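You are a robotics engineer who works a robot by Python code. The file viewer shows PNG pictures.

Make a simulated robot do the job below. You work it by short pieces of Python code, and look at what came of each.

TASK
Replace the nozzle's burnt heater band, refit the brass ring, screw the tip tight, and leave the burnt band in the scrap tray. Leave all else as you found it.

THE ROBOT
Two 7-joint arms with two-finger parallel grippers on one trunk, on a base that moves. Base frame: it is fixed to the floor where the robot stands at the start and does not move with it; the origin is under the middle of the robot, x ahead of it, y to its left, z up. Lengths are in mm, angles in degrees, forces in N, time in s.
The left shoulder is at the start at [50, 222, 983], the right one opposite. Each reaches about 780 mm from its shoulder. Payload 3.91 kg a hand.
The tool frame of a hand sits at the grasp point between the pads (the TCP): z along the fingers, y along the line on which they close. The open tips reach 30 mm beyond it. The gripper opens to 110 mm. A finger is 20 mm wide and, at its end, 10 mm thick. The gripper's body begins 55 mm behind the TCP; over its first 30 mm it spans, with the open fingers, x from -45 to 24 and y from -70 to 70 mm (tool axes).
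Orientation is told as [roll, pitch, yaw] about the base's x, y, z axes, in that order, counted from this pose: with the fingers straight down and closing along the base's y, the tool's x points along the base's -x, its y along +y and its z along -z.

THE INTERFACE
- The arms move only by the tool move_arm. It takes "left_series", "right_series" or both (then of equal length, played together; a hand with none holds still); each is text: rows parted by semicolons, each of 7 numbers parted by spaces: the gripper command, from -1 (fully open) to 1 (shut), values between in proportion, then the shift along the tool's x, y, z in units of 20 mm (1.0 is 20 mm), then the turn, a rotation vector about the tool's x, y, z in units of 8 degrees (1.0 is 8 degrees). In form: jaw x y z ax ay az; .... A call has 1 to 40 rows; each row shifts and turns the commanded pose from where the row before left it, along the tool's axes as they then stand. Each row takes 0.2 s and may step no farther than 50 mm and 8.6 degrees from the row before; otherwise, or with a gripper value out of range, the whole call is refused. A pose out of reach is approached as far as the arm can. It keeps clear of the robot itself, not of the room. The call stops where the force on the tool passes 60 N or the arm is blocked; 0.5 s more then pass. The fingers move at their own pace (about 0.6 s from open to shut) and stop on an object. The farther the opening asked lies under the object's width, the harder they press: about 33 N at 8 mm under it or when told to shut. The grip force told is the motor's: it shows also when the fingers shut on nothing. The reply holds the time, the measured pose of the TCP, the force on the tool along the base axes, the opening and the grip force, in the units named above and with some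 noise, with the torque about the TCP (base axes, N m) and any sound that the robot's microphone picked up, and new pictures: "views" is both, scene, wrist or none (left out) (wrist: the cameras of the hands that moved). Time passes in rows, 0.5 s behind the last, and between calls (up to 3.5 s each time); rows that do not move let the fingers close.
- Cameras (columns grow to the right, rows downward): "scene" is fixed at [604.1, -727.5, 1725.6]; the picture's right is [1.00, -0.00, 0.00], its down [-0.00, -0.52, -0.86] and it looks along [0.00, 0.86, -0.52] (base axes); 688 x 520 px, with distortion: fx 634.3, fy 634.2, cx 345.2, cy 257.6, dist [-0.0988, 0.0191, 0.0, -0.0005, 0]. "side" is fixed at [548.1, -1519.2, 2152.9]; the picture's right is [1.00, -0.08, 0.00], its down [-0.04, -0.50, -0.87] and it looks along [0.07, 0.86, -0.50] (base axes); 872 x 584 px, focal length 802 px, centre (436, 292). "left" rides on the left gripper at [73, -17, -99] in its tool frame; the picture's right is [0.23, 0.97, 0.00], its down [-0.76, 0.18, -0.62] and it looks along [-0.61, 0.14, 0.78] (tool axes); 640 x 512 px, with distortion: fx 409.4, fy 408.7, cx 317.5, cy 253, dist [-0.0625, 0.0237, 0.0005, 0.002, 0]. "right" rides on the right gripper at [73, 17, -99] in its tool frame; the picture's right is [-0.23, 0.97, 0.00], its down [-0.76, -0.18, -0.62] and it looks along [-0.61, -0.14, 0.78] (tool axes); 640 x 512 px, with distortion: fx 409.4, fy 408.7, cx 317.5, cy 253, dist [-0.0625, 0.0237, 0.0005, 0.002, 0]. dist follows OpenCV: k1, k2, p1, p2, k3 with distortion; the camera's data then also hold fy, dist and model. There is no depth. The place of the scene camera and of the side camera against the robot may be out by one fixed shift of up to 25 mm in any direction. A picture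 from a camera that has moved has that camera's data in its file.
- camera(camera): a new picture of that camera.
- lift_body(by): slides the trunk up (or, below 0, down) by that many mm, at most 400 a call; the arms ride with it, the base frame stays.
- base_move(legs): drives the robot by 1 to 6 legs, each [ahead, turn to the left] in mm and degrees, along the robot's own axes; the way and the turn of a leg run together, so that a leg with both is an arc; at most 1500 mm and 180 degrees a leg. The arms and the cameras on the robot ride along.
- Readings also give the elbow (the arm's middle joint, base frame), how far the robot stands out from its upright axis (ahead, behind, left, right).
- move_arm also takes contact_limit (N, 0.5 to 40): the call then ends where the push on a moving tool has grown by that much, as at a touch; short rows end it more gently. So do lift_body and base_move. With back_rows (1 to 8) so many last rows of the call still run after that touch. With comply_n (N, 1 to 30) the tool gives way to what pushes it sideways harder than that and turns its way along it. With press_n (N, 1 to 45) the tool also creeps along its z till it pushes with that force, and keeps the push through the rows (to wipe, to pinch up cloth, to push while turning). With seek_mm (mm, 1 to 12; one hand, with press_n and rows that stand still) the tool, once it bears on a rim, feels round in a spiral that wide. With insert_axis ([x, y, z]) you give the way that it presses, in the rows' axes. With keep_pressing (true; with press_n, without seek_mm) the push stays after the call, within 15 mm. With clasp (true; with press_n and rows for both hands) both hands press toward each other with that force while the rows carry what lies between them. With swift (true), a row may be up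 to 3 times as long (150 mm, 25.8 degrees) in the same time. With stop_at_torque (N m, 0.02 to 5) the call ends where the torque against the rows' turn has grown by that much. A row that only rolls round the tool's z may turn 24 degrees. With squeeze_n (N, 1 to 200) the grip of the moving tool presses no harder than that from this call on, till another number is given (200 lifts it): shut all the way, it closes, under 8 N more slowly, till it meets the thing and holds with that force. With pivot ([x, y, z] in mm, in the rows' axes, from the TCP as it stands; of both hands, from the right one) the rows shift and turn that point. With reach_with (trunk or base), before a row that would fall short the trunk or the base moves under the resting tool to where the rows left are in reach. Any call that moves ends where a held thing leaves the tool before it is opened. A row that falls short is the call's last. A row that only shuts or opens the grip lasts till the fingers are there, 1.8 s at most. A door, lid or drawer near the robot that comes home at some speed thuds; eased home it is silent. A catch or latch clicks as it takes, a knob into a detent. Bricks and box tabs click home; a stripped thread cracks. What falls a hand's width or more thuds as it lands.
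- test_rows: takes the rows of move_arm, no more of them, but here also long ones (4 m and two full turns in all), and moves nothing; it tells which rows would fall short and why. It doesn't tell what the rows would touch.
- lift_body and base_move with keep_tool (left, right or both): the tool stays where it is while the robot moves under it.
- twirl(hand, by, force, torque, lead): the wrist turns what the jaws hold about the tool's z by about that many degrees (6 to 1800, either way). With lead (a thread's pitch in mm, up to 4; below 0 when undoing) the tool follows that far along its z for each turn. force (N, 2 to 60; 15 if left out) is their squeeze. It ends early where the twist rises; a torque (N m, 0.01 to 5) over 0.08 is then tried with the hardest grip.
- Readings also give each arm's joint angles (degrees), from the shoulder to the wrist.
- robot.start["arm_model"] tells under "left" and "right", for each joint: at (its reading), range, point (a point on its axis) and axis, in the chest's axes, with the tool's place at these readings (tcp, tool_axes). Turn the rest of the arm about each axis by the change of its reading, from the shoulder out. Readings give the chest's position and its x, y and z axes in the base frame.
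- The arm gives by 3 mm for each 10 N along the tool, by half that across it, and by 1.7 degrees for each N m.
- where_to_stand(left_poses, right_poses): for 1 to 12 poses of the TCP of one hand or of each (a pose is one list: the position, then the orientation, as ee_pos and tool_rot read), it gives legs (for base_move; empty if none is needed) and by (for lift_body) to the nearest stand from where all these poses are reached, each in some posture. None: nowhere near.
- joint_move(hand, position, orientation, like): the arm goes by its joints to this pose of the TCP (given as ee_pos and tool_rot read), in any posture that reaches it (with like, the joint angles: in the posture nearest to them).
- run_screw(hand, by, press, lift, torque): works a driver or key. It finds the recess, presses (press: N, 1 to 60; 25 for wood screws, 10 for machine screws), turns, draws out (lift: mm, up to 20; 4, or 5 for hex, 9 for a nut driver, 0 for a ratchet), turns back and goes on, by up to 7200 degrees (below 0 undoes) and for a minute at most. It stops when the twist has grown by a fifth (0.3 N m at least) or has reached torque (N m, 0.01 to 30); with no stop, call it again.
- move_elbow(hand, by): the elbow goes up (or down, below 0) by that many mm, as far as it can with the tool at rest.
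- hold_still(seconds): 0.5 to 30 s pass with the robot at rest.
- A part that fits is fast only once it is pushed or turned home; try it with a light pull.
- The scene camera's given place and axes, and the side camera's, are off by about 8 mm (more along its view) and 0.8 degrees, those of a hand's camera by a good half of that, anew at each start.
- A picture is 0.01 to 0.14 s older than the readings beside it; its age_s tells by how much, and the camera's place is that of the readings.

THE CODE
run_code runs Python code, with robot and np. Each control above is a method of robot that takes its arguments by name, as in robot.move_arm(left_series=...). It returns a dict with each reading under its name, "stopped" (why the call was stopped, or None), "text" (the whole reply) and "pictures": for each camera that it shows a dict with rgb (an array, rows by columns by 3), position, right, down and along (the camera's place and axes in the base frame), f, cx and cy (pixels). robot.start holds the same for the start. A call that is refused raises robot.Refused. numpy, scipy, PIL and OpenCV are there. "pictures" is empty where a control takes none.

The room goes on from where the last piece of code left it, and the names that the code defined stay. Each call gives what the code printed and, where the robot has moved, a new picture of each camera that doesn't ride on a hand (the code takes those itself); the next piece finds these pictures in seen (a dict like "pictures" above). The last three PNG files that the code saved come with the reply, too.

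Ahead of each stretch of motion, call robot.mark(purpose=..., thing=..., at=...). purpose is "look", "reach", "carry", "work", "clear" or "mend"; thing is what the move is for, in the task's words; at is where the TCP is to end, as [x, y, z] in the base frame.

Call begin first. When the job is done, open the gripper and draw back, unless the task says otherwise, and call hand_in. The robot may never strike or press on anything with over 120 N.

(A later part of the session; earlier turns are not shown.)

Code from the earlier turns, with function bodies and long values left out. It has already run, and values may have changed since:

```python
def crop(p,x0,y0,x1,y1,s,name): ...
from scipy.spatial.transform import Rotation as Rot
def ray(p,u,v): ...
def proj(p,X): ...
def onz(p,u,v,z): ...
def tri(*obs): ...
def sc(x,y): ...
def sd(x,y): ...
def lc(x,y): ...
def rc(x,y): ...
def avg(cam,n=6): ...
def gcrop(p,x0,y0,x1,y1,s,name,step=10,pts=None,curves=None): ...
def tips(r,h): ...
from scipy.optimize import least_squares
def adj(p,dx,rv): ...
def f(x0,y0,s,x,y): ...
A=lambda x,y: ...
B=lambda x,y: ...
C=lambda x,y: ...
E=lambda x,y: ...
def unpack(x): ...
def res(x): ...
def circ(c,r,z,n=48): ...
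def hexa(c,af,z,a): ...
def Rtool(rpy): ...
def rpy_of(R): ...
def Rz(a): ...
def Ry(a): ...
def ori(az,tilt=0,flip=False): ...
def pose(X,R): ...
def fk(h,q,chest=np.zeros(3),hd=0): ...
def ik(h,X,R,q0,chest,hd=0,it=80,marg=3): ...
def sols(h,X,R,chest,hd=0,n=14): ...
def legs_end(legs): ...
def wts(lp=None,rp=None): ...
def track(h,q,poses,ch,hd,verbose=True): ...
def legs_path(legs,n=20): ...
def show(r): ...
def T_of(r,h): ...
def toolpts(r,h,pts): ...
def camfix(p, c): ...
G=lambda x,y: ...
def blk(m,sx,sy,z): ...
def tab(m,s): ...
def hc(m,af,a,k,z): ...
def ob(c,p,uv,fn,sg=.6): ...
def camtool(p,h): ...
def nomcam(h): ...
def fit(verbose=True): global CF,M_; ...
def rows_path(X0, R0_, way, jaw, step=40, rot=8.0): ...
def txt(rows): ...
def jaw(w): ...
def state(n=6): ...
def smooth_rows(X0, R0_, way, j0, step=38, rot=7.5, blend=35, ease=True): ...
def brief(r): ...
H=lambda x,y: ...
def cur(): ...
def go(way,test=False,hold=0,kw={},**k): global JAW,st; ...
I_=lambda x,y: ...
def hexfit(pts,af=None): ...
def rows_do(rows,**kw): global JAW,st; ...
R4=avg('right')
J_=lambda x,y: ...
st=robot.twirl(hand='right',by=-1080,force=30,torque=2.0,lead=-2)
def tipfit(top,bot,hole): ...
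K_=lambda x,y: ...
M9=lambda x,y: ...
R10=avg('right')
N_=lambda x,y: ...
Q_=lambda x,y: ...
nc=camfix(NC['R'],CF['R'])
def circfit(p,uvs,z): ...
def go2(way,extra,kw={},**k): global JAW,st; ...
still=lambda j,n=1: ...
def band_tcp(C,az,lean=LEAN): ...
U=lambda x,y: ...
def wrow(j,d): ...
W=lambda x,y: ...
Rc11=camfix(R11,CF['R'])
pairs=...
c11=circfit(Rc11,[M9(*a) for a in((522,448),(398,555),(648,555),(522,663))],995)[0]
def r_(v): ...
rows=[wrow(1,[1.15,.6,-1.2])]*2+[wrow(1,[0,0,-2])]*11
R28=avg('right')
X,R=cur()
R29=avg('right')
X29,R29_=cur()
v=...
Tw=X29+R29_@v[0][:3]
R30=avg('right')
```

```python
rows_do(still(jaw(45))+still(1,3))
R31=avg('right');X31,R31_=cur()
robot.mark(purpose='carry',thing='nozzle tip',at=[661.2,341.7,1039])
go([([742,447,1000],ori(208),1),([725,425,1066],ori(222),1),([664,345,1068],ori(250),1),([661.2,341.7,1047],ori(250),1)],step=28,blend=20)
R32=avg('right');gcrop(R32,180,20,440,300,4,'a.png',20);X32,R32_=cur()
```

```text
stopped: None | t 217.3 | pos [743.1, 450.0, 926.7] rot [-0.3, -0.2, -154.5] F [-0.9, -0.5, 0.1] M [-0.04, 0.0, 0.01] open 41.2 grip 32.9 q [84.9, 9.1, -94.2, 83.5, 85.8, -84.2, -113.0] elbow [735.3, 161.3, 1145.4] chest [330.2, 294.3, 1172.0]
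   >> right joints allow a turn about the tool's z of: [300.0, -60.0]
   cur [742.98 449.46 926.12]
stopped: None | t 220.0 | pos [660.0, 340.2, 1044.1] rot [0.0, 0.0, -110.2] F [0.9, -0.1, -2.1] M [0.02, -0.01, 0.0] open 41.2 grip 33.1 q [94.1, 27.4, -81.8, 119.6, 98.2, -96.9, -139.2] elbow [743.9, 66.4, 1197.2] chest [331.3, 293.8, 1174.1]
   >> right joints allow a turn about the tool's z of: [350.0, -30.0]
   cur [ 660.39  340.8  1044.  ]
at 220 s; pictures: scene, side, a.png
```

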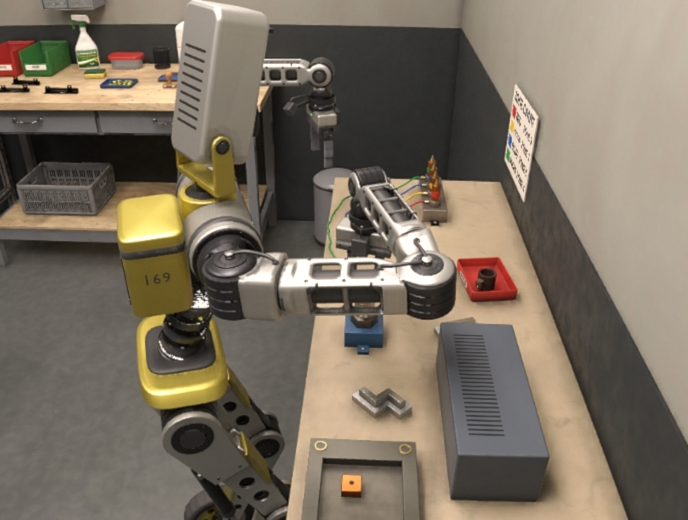

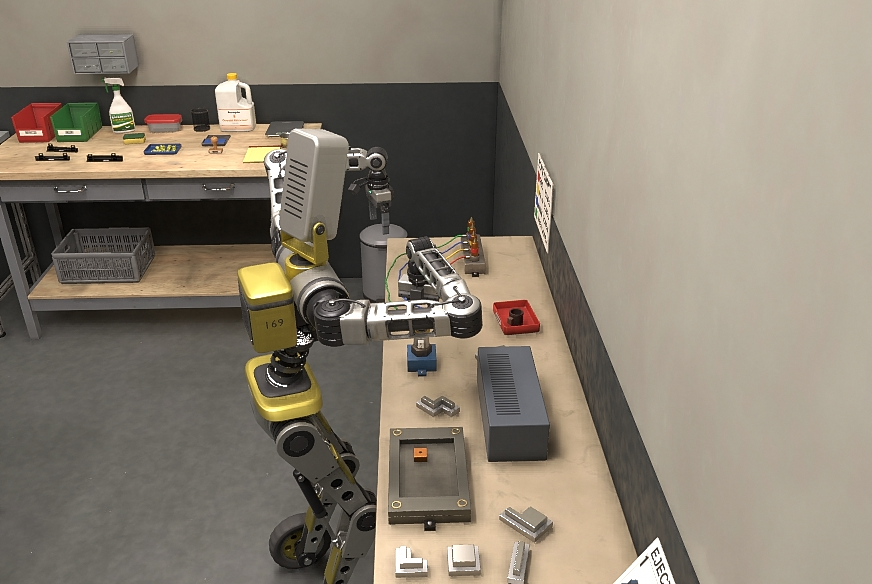

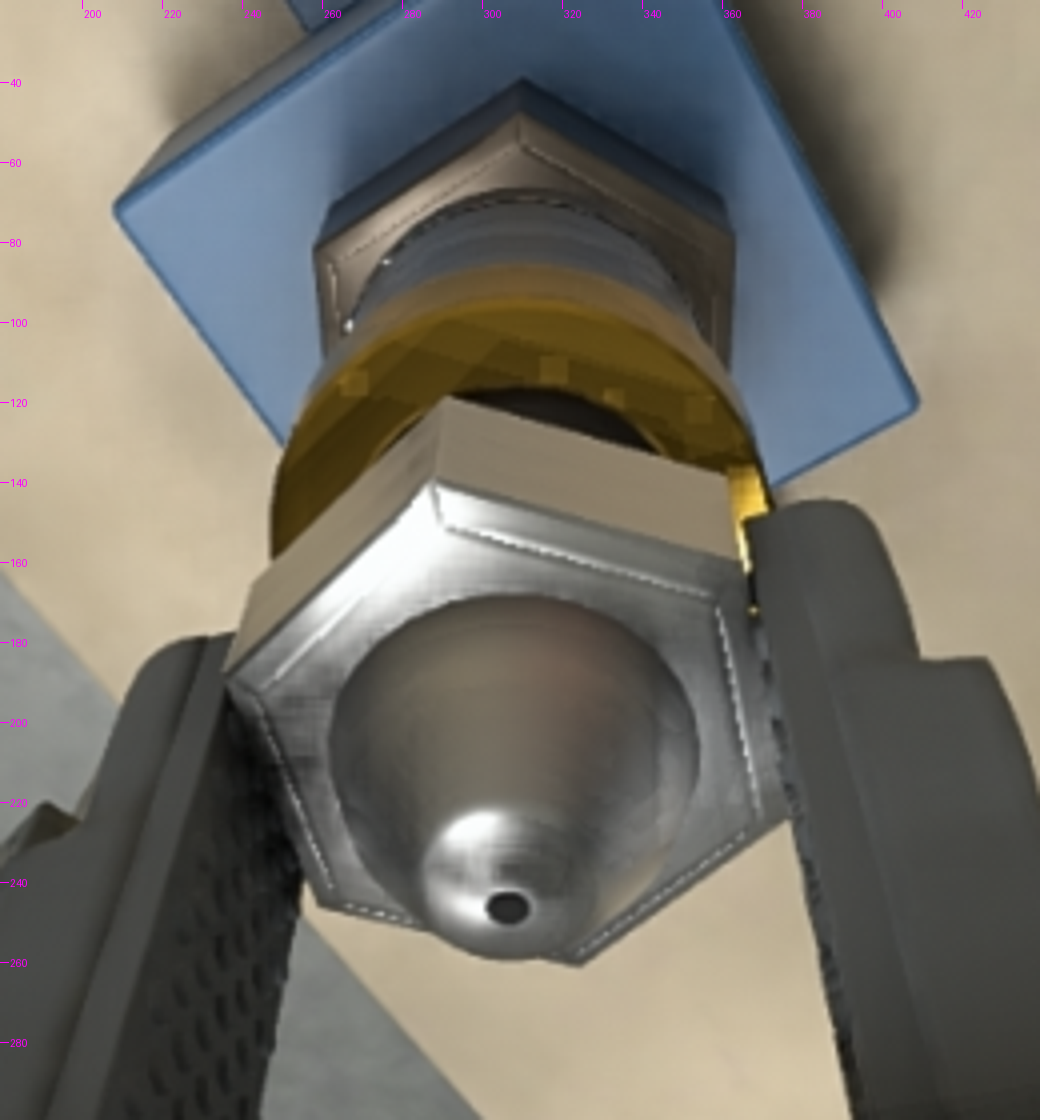

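```python
v=tipfit(((2,J_(434,478)),(1,J_(740,561)),(5,J_(582,967)),(4,J_(318,905)),(3,J_(222,676))),((2,J_(446,396)),(1,J_(727,473)),(3,J_(252,585))),J_(508,907));print(v)
def rel(ref,now,pairs,bore):
    Pw=[onz(ref,*a,z) for a,b,z in pairs];uv=[b for a,b,z in pairs]
    s_=least_squares(lambda v:np.r_[(proj(adj(now,v[:3],v[3:]),Pw)-uv).ravel()/.4,v[3:]/.08,v[:3]/1.2],np.zeros(6))
    return s_.x,np.abs(s_.fun).max()
Rc=camfix(R32,CF['R']);Rc10=camfix(R10,CF['R'])
now=[J_(523,77),J_(521,111),J_(314,248),J_(735,238),J_(330,209),J_(722,197),J_(111,208),J_(922,406)]
zs=[921,941,941,941,921,921,921,921]
r10=[N_(595,144),N_(593,176),N_(391,307),N_(801,302),N_(409,268),N_(787,262),N_(195,270),N_(982,465)]
c10=circfit(Rc10,[N_(*a) for a in((592,493),(490,588),(696,588),(592,686))],995)[0]
r11=[M9(*a) for a,b,z in pairs]
for ref,prs,c in ((Rc10,list(zip(r10,now,zs)),c10),(Rc11,list(zip(r11,now[2:],zs[2:])),c11)):
    d,e=rel(ref,Rc,prs,c);q=adj(Rc,d[:3],d[3:])
    # stub end in the camera's axes, then in the base frame
    Rt_=Rot.from_rotvec(np.radians([v[0][4],v[0][5],0])).as_matrix()
    pt=v[0][:3]+Rt_@[0,0,26.2]-nc['position']
    pc=np.array([pt@nc[k] for k in('right','down','along')])
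    stub=q['position']+pc[0]*q['right']+pc[1]*q['down']+pc[2]*q['along']
    print(d,round(e,1),'stub',stub,'bore',c[:2],'shift',c[:2]-stub[:2])
```

```text
(array([  0.08,  -0.39,  17.74, 119.32,  -0.54,   0.29]), np.float64(0.58))
[ 0.37 -1.23  1.63 -0.02 -0.02 -0.01] 2.0 stub [ 660.96  340.65 1001.87] bore [661.79 341.82] shift [0.83 1.18]
[-0.38 -1.58  0.88 -0.04  0.01 -0.02] 1.6 stub [ 660.13  340.26 1001.16] bore [660.98 341.84] shift [0.85 1.58]
at 220 s; pictures: none, as the robot has not moved
```

```python
robot.mark(purpose='work',thing='nozzle tip',at=[661.2,341.8,1029])
rows_do([wrow(1,[.5,.6,-.8])]*2+[wrow(1,[0,0,-1.2])]*12,contact_limit=5)
R33=avg('right');gcrop(R33,180,20,440,300,4,'a.png',20);X33,R33_=cur()
```

```text
stopped: stopped in row 12 (right hand): the force on the tool changed by as much as was asked; the commanded pose now lies on the row's line, as far along as the tool got | t 222.8 | pos [659.4, 342.3, 1036.9] rot [0.0, -0.1, -110.3] F [-0.4, -0.6, -2.4] M [-0.04, 0.0, -0.04] open 41.2 grip 32.9 q [93.2, 27.3, -82.5, 119.5, 97.0, -96.4, -139.3] elbow [743.2, 67.8, 1190.4] chest [331.3, 293.8, 1174.1]
   >> right joints allow a turn about the tool's z of: [350.0, -30.0]
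   >> stopped in row 12 (right hand): the force on the tool changed by as much as was asked; the commanded pose now lies on the row's line, as far along as the tool got
   cur [ 660.75  342.31 1037.36]
at 223 s; pictures: scene, side, a.png
```

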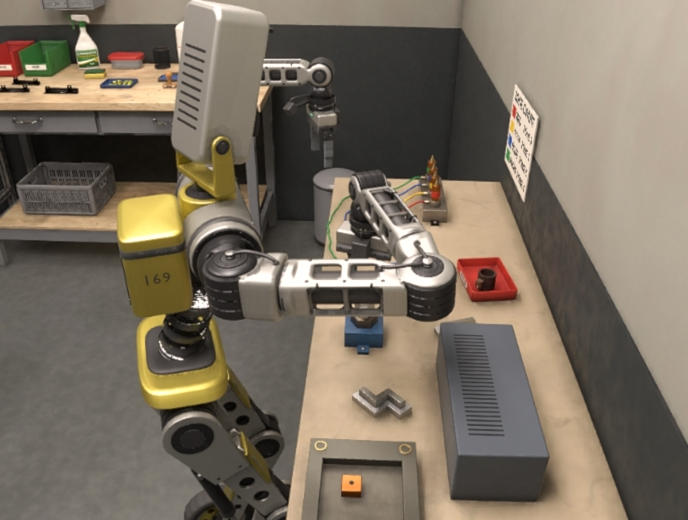

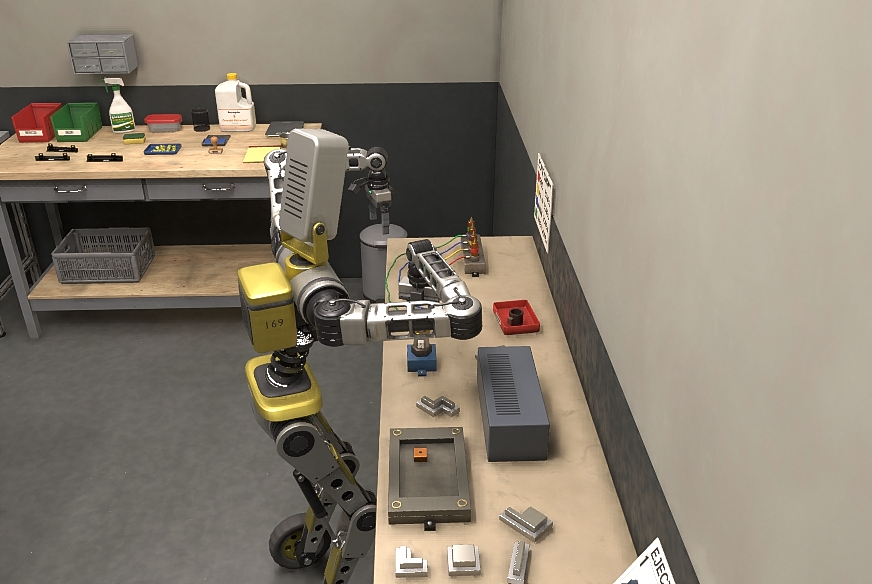

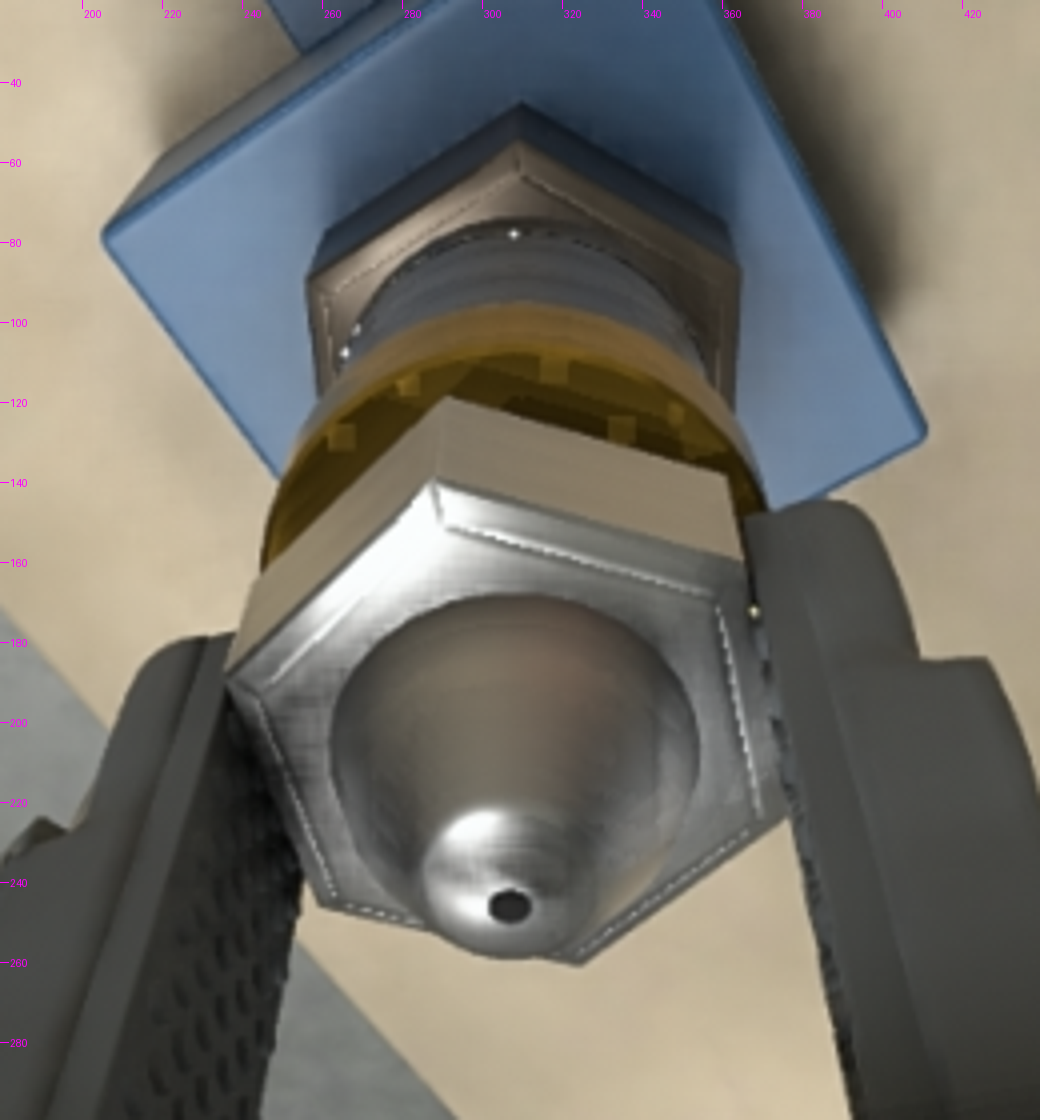

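```python
rows=still(1,2)+[[1,0,0,0,0,0,1]]+[[1,0,0,0,0,0,2]]*18+[[1,0,0,0,0,0,.5]]+still(1,2)
print(robot.test_rows(right_series=txt(rows))['text'])
rows_do(rows,press_n=6,stop_at_torque=0.5)
R34=avg('right');gcrop(R34,180,20,440,300,4,'a.png',20);X34,R34_=cur()
```

```text
every row is in reach
stopped: None | t 227.7 | pos [659.9, 341.7, 1034.7] rot [0.0, -0.1, -50.1] F [1.6, 0.6, 3.7] M [0.01, 0.26, 0.0] open 41.2 grip 33.3 q [99.7, 27.7, -89.4, 119.6, 100.0, -90.2, 159.9] elbow [740.1, 66.1, 1220.4] chest [331.2, 293.8, 1174.1]
   >> right joints allow a turn about the tool's z of: [10.0, -330.0]
   cur [ 660.46  342.12 1034.41]
at 228 s; pictures: scene, side, a.png
```

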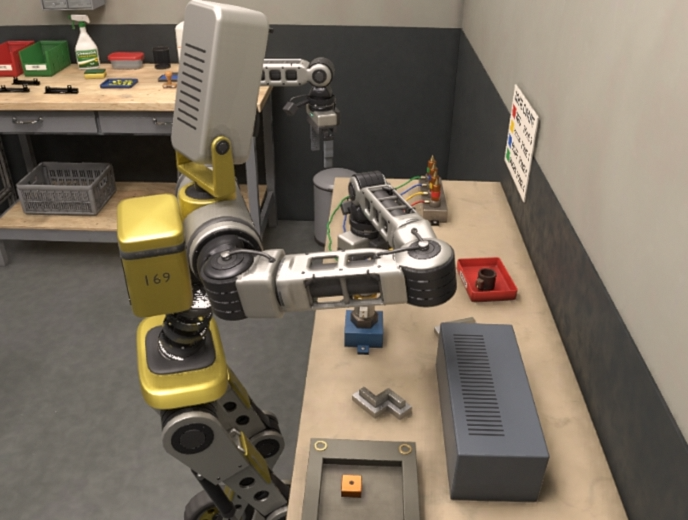

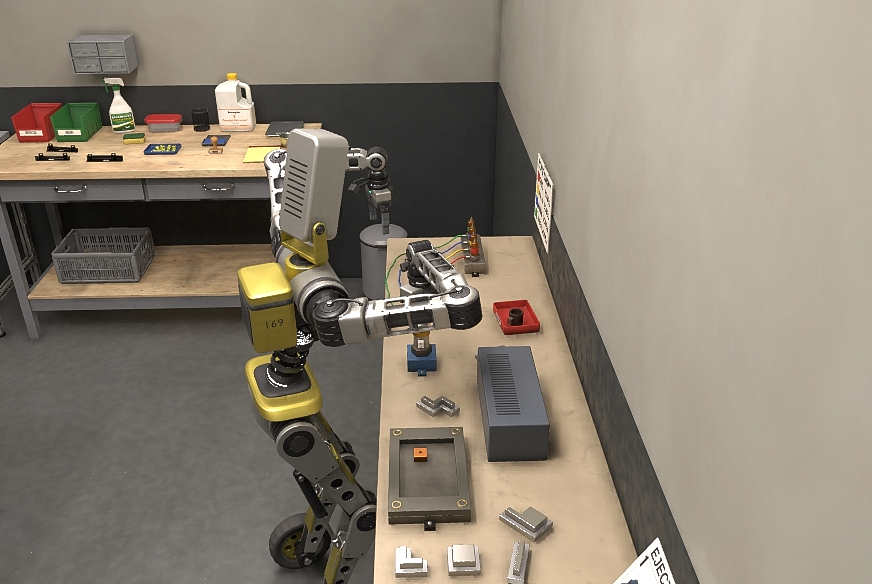

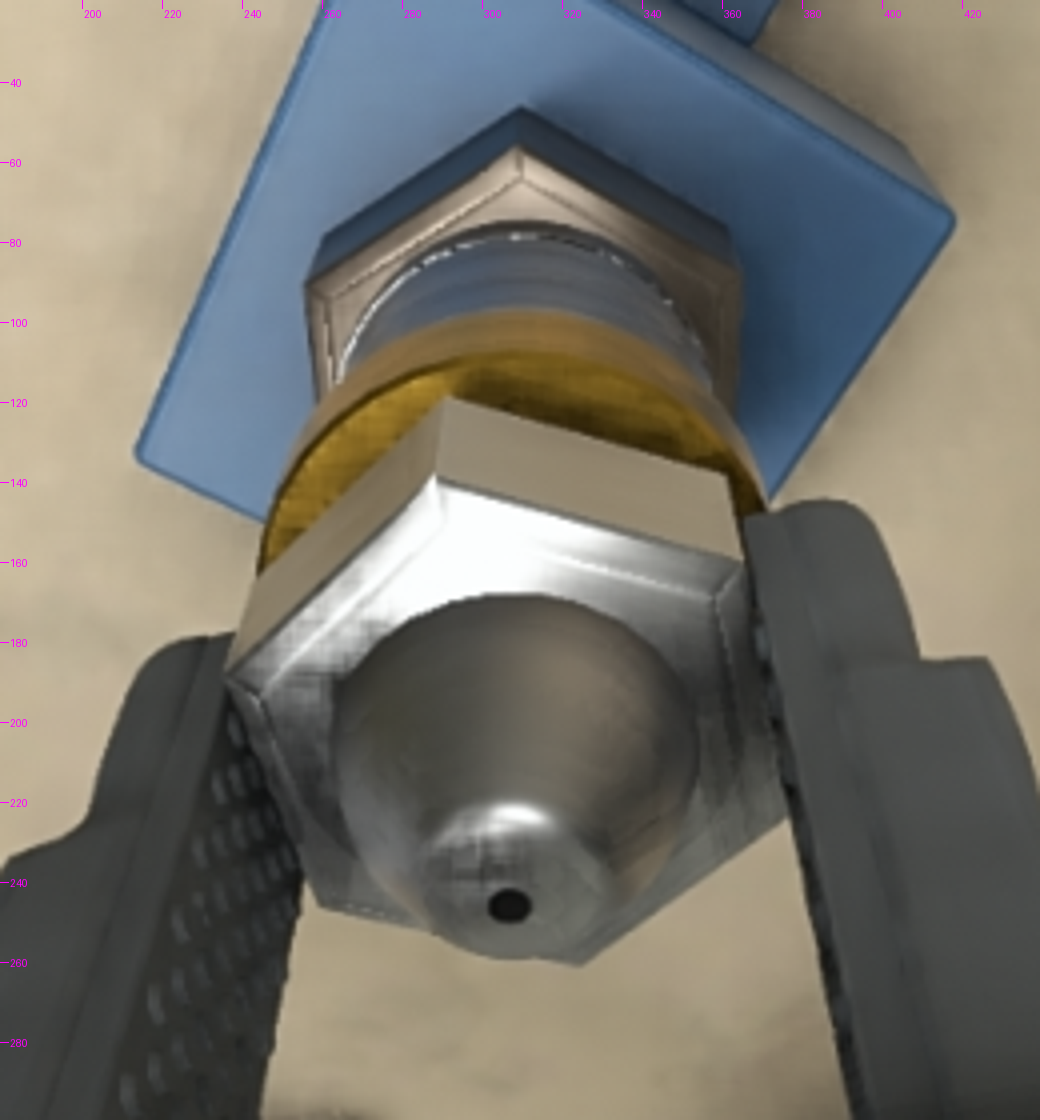

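```python
rows_do([[1,0,0,-2/20,0,0,0]]*2+still(1,3))
```

```text
stopped: None | t 228.8 | pos [659.9, 341.7, 1034.7] rot [-0.1, 0.0, -50.2] F [-2.7, 1.6, -7.7] M [0.06, -0.05, -0.04] open 41.2 grip 32.9 q [99.7, 27.7, -89.4, 119.6, 100.0, -90.2, 160.0] elbow [740.1, 66.1, 1220.4] chest [331.2, 293.9, 1174.1]
   >> right joints allow a turn about the tool's z of: [10.0, -330.0]
   cur [ 660.38  342.   1034.91]
at 229 s; pictures: scene, side
```

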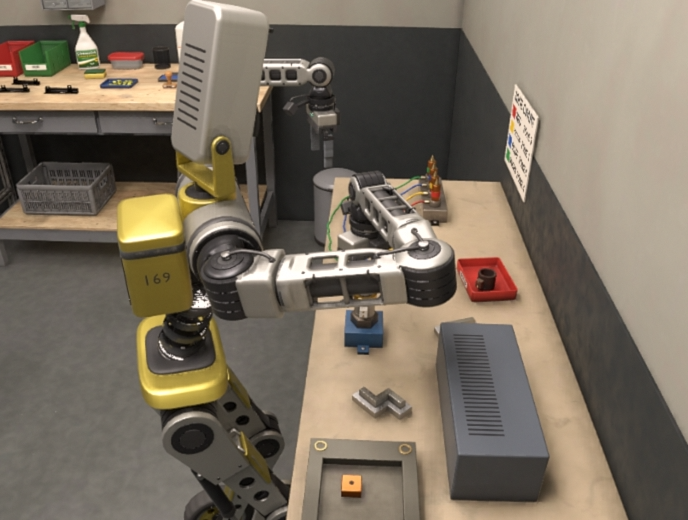

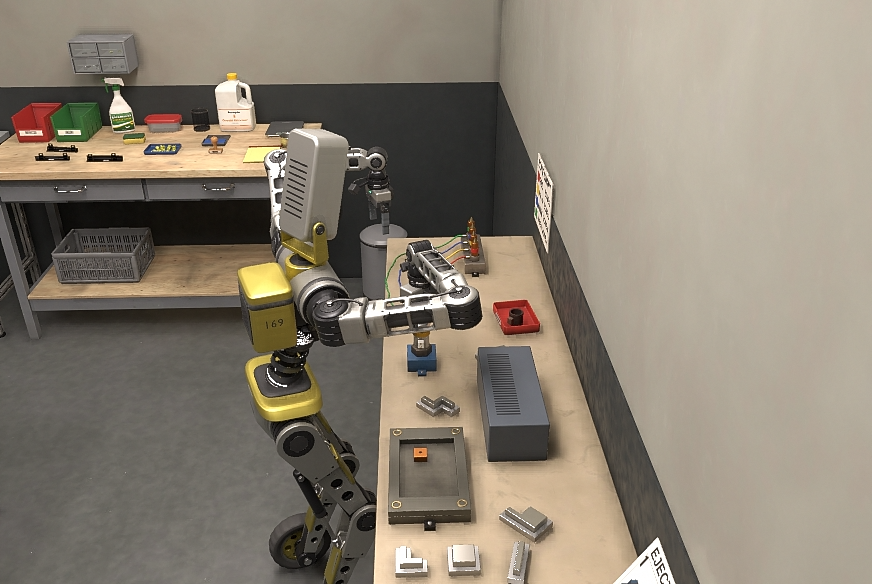

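```python
def regrip(back=300,dz=0):
    n=int(np.ceil(back/23.5))
    rows=([[1,0,0,dz/20,0,0,0]] if dz else [])+still(jaw(57),2)+[[jaw(57),0,0,0,0,0,-back/n/8]]*n+still(jaw(52))+still(1,3)
    return rows_do(rows)
def stroke(by=300,per=15,tq=.4):
    n=int(np.ceil(by/per))
    return rows_do([[1,0,0,2*by/360/n/20,0,0,by/n/8]]*n,stop_at_torque=tq)
regrip(300,2.0)
if 40<st['right_opening']<42.5: stroke(300,15)
R35=avg('right');gcrop(R35,180,20,440,300,4,'a.png',20)
```

```text
stopped: None | t 233.8 | pos [661.9, 342.6, 1035.8] rot [0.0, -0.1, -109.8] F [0.0, 0.3, 0.7] M [0.04, 0.01, 0.02] open 41.2 grip 33.3 q [88.7, 26.6, -78.3, 119.5, 94.6, -100.3, -139.3] elbow [742.5, 71.4, 1173.9] chest [330.6, 294.4, 1175.4]
   >> right joints allow a turn about the tool's z of: [310.0, -30.0]
   cur [ 661.67  342.23 1035.56]
stopped: None | t 238.2 | pos [660.2, 341.2, 1033.6] rot [0.0, 0.0, -49.9] F [-0.6, -0.3, 2.3] M [-0.05, 0.01, 0.03] open 41.2 grip 33.0 q [99.5, 27.7, -89.0, 119.6, 100.0, -90.6, 159.7] elbow [741.1, 63.8, 1216.2] chest [332.3, 294.8, 1172.8]
   >> right joints allow a turn about the tool's z of: [10.0, -330.0]
   cur [ 660.92  341.34 1034.05]
at 238 s; pictures: scene, side, a.png
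```

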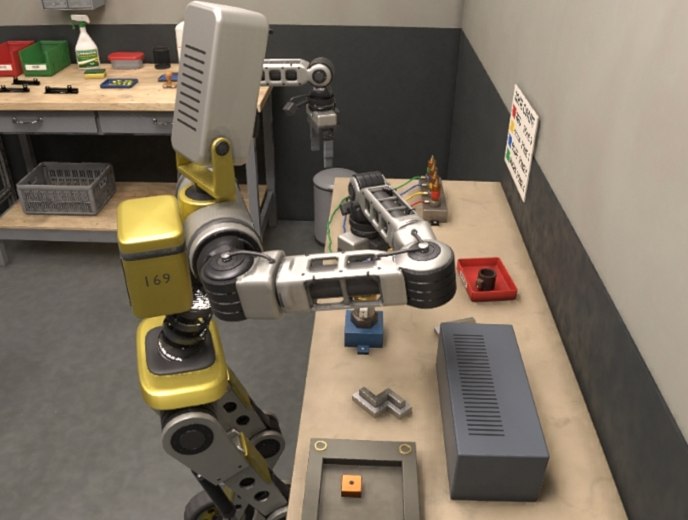

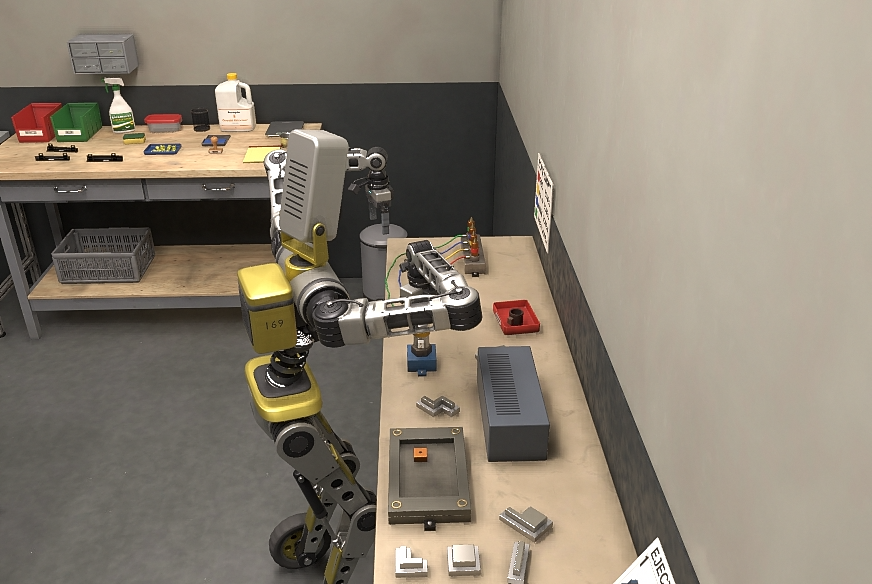

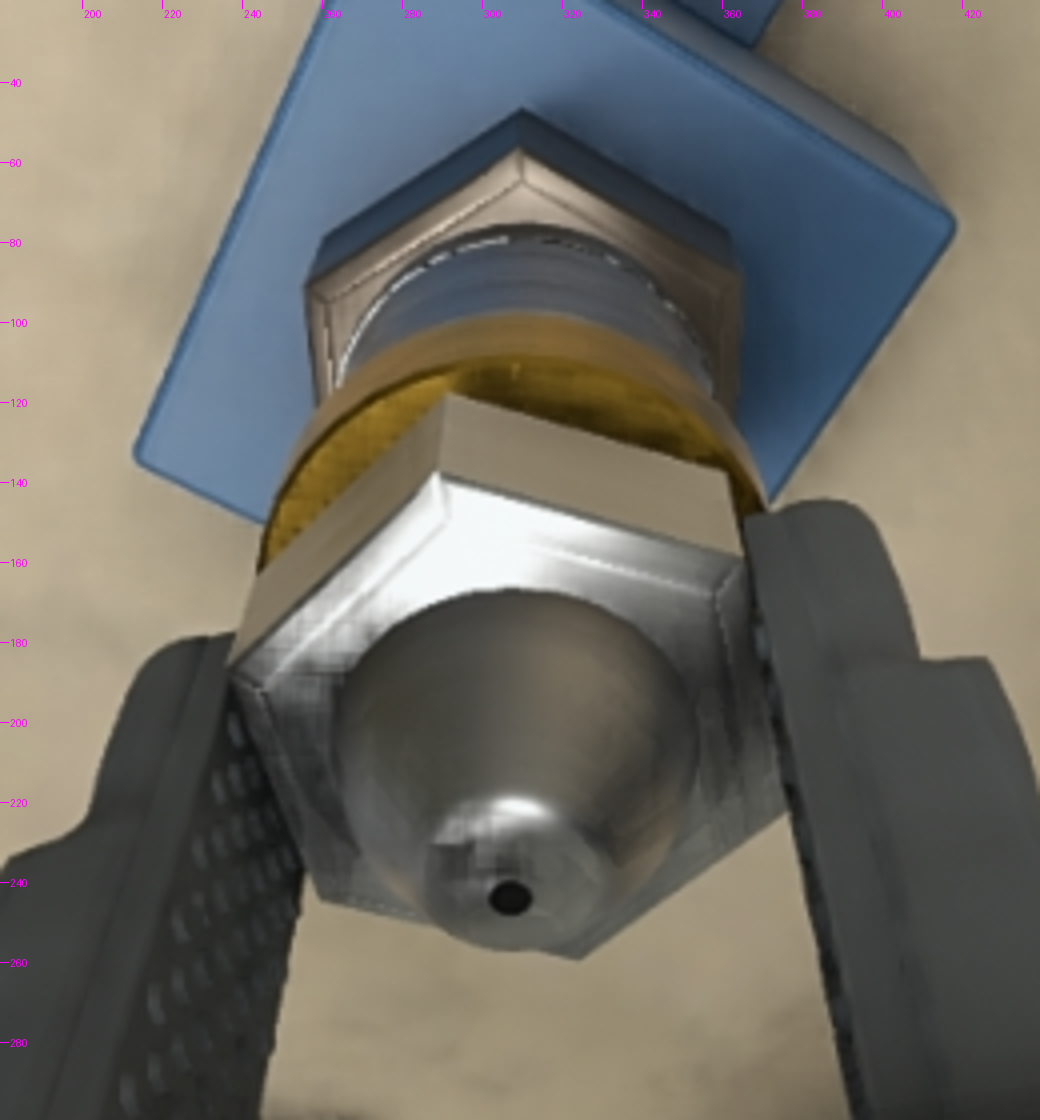

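```python
for per in (15,12):
    regrip(300)
    if not 40<st['right_opening']<42.5: break
    stroke(300,per)
    if st['stopped']: break
R36=avg('right');gcrop(R36,180,20,440,300,4,'a.png',20);X36,R36_=cur()
```

```text
stopped: None | t 243.1 | pos [660.4, 343.3, 1033.0] rot [0.4, 0.1, -110.1] F [-0.5, 0.6, -0.4] M [0.01, -0.04, -0.05] open 41.2 grip 32.8 q [88.5, 26.5, -78.9, 119.7, 93.7, -99.9, -138.9] elbow [743.8, 73.2, 1171.9] chest [332.1, 293.7, 1177.5]
   >> right joints allow a turn about the tool's z of: [310.0, -30.0]
   cur [ 661.09  342.88 1033.08]
stopped: None | t 247.5 | pos [660.1, 343.1, 1032.0] rot [0.1, 0.2, -49.9] F [-2.3, -0.9, 0.3] M [0.03, 0.28, 0.07] open 41.2 grip 32.8 q [98.5, 27.7, -88.3, 119.7, 99.3, -90.9, 159.8] elbow [740.9, 62.6, 1211.8] chest [330.3, 293.2, 1172.2]
   >> right joints allow a turn about the tool's z of: [10.0, -330.0]
   cur [ 659.67  343.03 1031.91]
stopped: None | t 252.5 | pos [661.2, 341.6, 1031.3] rot [0.1, 0.0, -110.1] F [0.0, -0.4, -0.2] M [-0.01, 0.02, -0.01] open 41.2 grip 32.8 q [88.7, 26.6, -79.0, 119.6, 94.1, -99.8, -139.0] elbow [743.7, 71.9, 1173.8] chest [330.8, 294.8, 1174.9]
   >> right joints allow a turn about the tool's z of: [310.0, -30.0]
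   cur [ 661.27  341.89 1031.04]
stopped: None | t 258.0 | pos [660.1, 342.3, 1029.0] rot [0.1, 0.1, -50.0] F [-2.1, -0.8, 2.7] M [0.01, 0.02, 0.0] open 41.2 grip 33.4 q [97.3, 27.7, -88.6, 119.8, 98.0, -90.8, 160.0] elbow [739.7, 67.9, 1213.9] chest [330.9, 293.9, 1177.4]
   >> right joints allow a turn about the tool's z of: [10.0, -330.0]
   cur [ 659.87  342.13 1029.47]
at 258 s; pictures: scene, side, a.png
```

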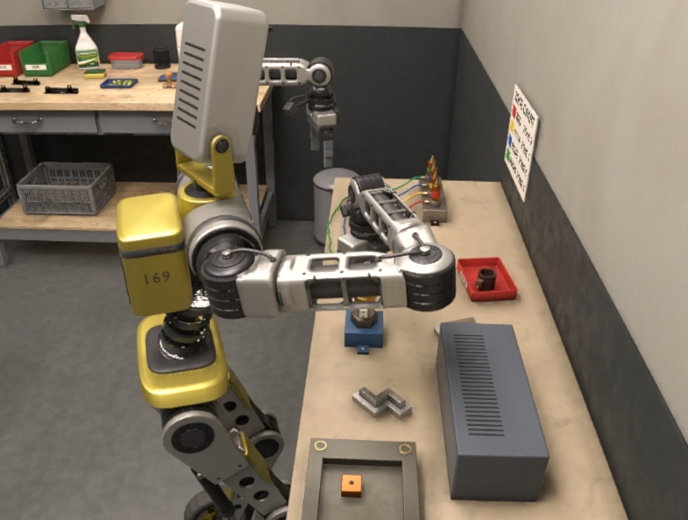

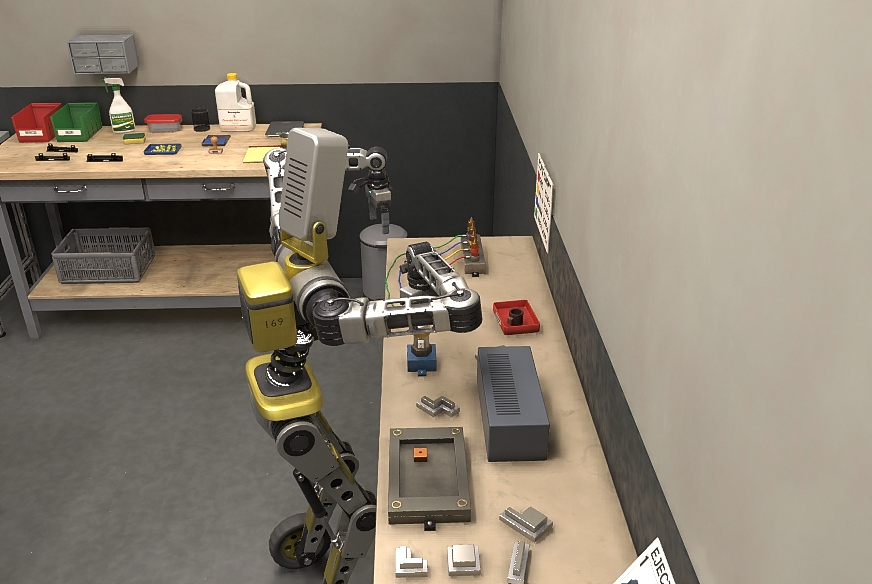

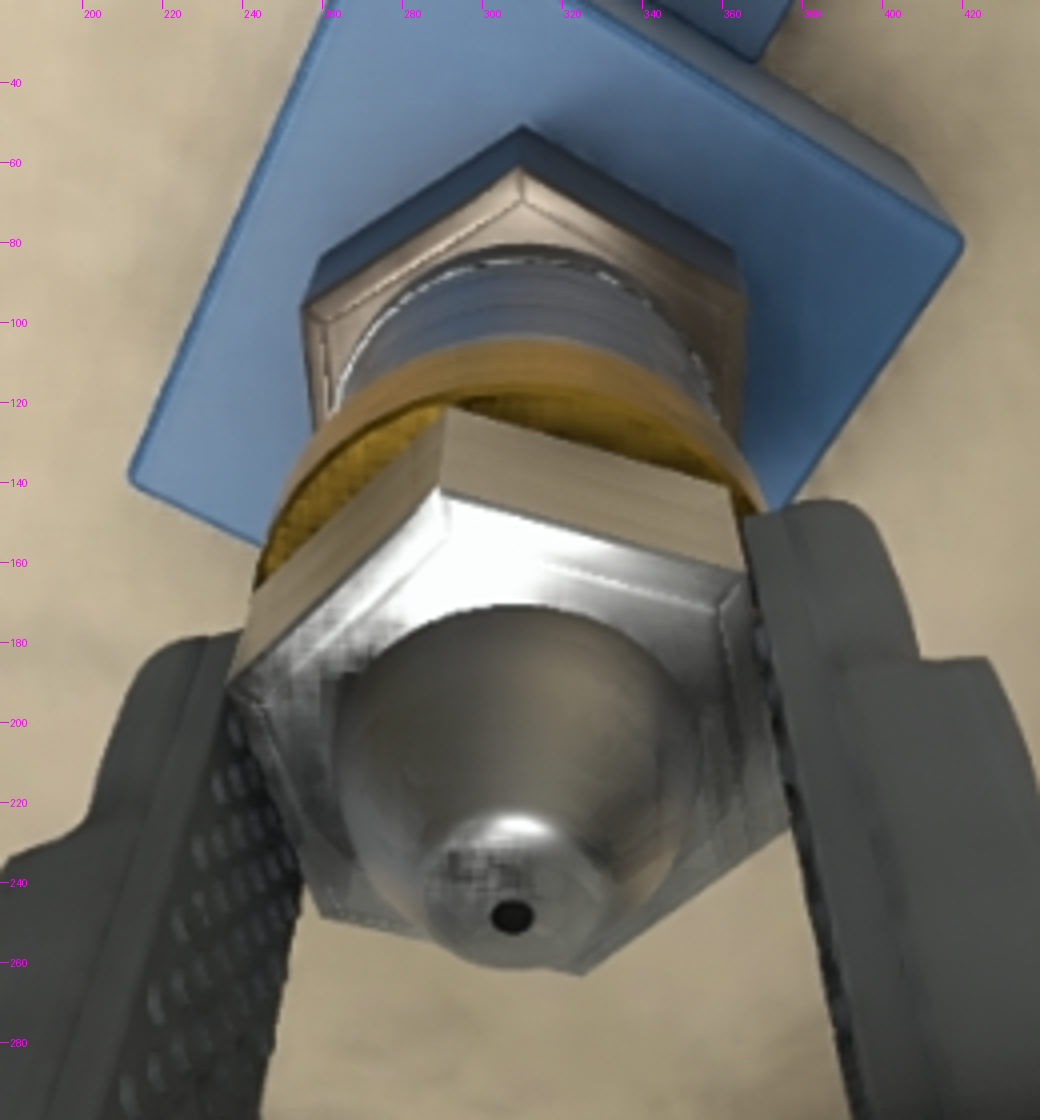

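```python
regrip(300)
if 40<st['right_opening']<42.5: stroke(300,7.5,0.6)
R37=avg('right');gcrop(R37,180,20,440,300,4,'a.png',20);X37,R37_=cur()
```

```text
stopped: None | t 262.7 | pos [660.5, 341.3, 1029.4] rot [0.2, -0.1, -109.8] F [2.8, -0.4, -0.9] M [-0.02, 0.02, -0.01] open 41.2 grip 33.0 q [88.2, 26.8, -79.2, 120.0, 93.6, -99.6, -139.1] elbow [742.8, 70.2, 1171.4] chest [331.4, 294.3, 1174.8]
   >> right joints allow a turn about the tool's z of: [310.0, -30.0]
   cur [ 660.79  341.57 1029.38]
stopped: stopped in row 36 (right hand): the torque grew by the amount asked; the commanded pose is now the measured one | t 270.3 | pos [660.9, 341.6, 1027.7] rot [-0.1, 0.1, -7.9] F [-0.3, -1.0, -0.5] M [-0.02, 0.06, -0.77] open 41.3 grip 33.0 q [94.1, 27.7, -86.1, 120.0, 96.1, -93.2, 118.1] elbow [742.3, 63.0, 1197.3] chest [330.5, 293.8, 1176.8]
   >> right joints allow a turn about the tool's z of: [50.0, -290.0]
   >> stopped in row 36 (right hand): the torque grew by the amount asked; the commanded pose is now the measured one
   cur [ 660.85  340.87 1028.  ]
at 270 s; pictures: scene, side, a.png
```

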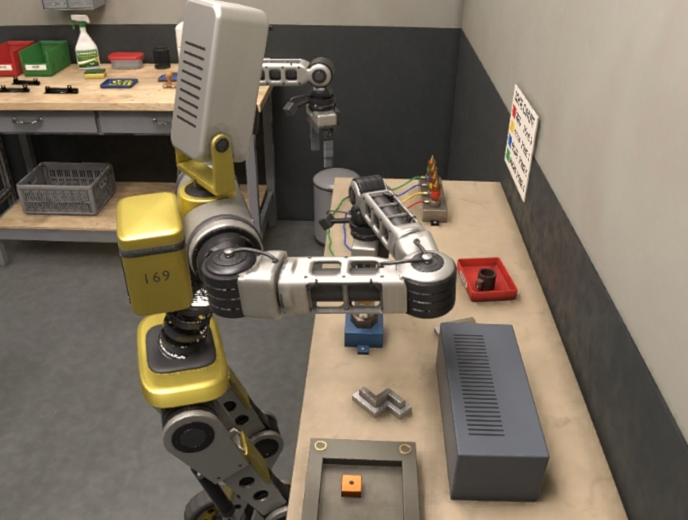

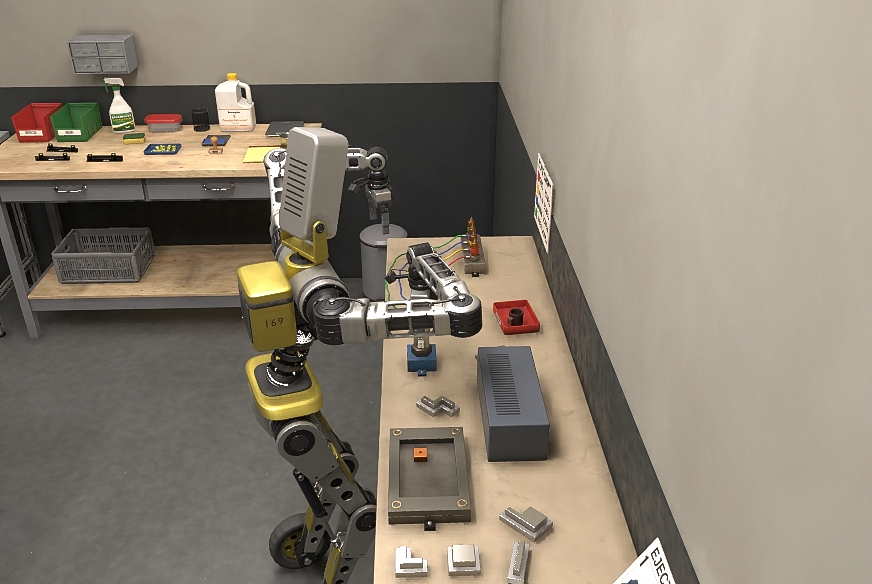

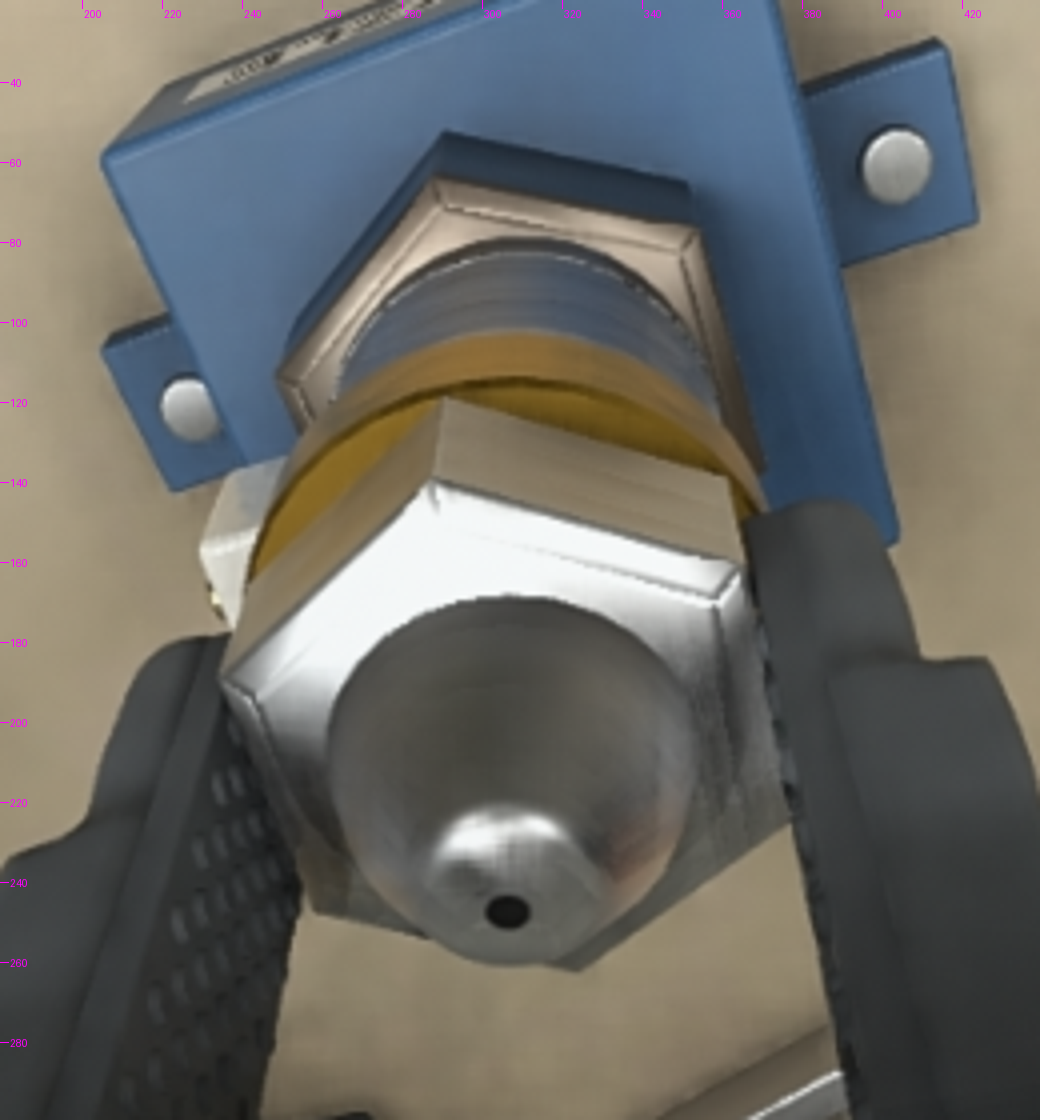

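```python
rows_do([[1,0,0,0,0,0,1.25/8]]*24,stop_at_torque=0.8)
R38=avg('right');gcrop(R38,180,20,440,300,4,'a.png',20);X38,R38_=cur()
```

```text
stopped: stopped in row 5 (right hand): the torque grew by the amount asked; the commanded pose is now the measured one | t 271.7 | pos [660.6, 341.7, 1027.7] rot [0.0, -0.1, -8.8] F [0.1, 0.8, -0.2] M [0.0, 0.07, -0.19] open 41.3 grip 32.6 q [94.0, 27.6, -86.0, 120.0, 96.0, -93.3, 119.2] elbow [742.3, 63.0, 1197.3] chest [330.5, 293.8, 1176.8]
   >> right joints allow a turn about the tool's z of: [50.0, -290.0]
   >> stopped in row 5 (right hand): the torque grew by the amount asked; the commanded pose is now the measured one
   cur [ 660.32  341.38 1027.91]
at 272 s; pictures: scene, side, a.png
```

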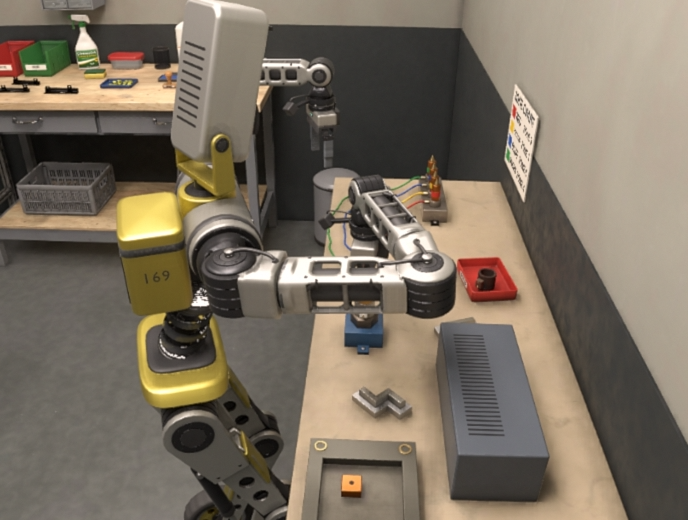

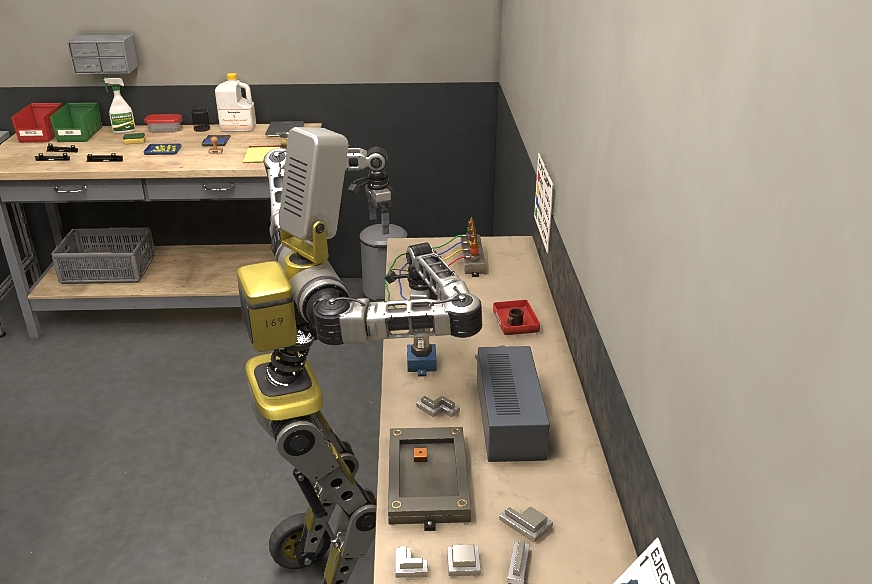

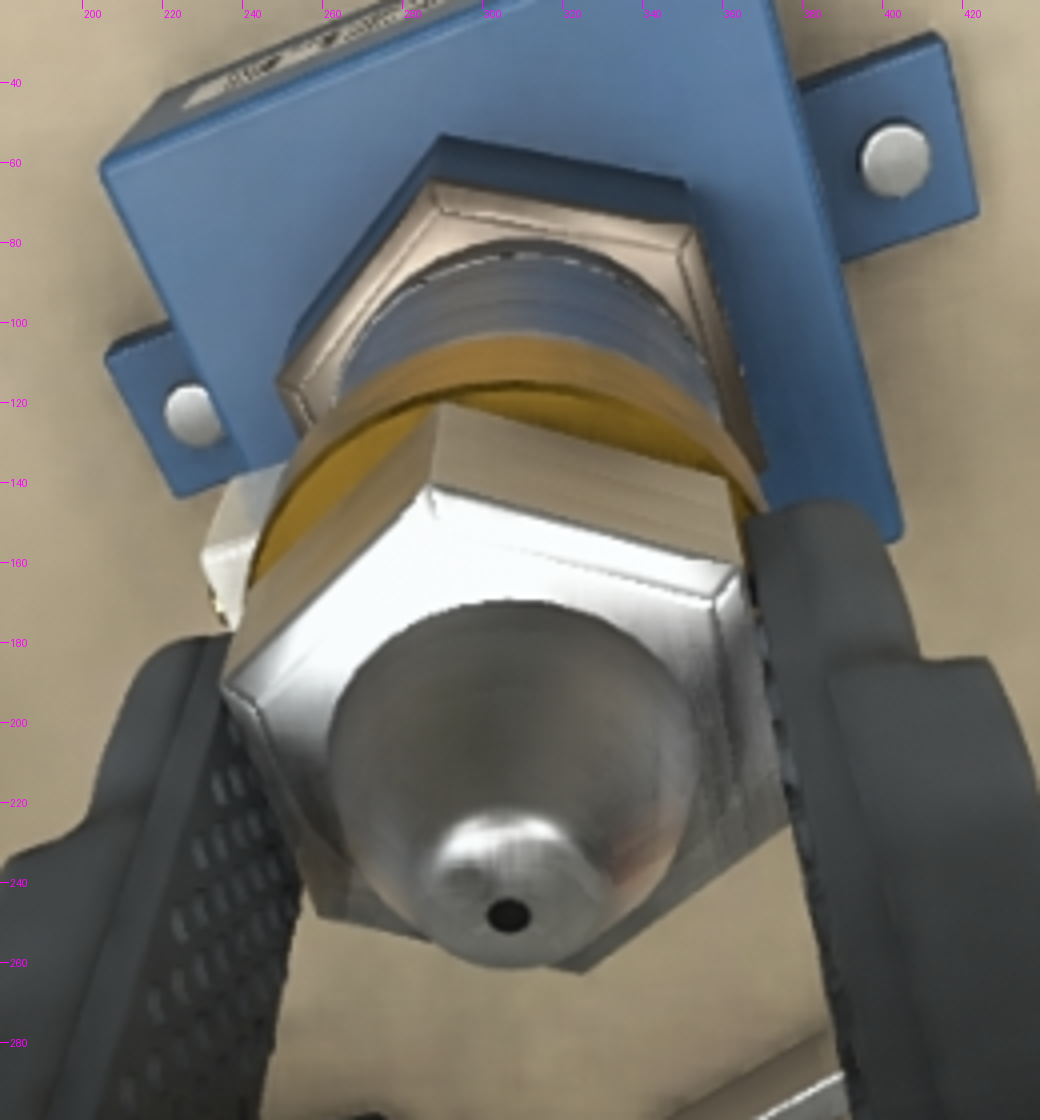

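```python
Rc4=camfix(R4,CF['R']);Rc=camfix(R38,CF['R'])
prs=[(I_(203,330),J_(193,414),892),(I_(1016,143),J_(895,160),892),(I_(139,37),J_(99,169),921),(I_(533,50),J_(442,135),921),(I_(795,134),J_(686,180),921),(I_(525,98),J_(433,179),941),(I_(806,187),J_(696,226),941),(I_(320,301),J_(275,381),941)]
d,e=rel(Rc4,Rc,prs,None);q=adj(Rc,d[:3],d[3:]);print(d,e)
def world(q,v):
    pt=v[:3]-nc['position'];pc=np.array([pt@nc[k] for k in('right','down','along')])
    return q['position']+pc[0]*q['right']+pc[1]*q['down']+pc[2]*q['along']
v4=tipfit(((2,I_(492,437)),(1,I_(834,538)),(5,I_(647,992)),(4,I_(357,921)),(3,I_(254,660))),((2,I_(505,347)),(1,I_(820,440))),I_(571,918))
v38=tipfit(((2,J_(429,485)),(1,J_(739,565)),(5,J_(583,974)),(4,J_(318,914)),(3,J_(222,685))),((2,J_(440,402)),(1,J_(724,477))),J_(508,915))
print(v4,world(Rc4,v4[0]));print(v38,world(q,v38[0]))
```

```text
[-0.09  0.2  -0.97  0.02 -0.01  0.04] 1.3575250046454812
(array([  0.24,  -0.39,  18.54, 120.14,  -0.54,  -0.05]), np.float64(0.55)) [ 659.95  340.78 1010.43]
(array([ -0.09,  -0.5 ,  17.06, 118.86,  -0.36,   0.33]), np.float64(0.55)) [ 660.02  340.7  1010.46]
at 272 s; pictures: none, as the robot has not moved
```

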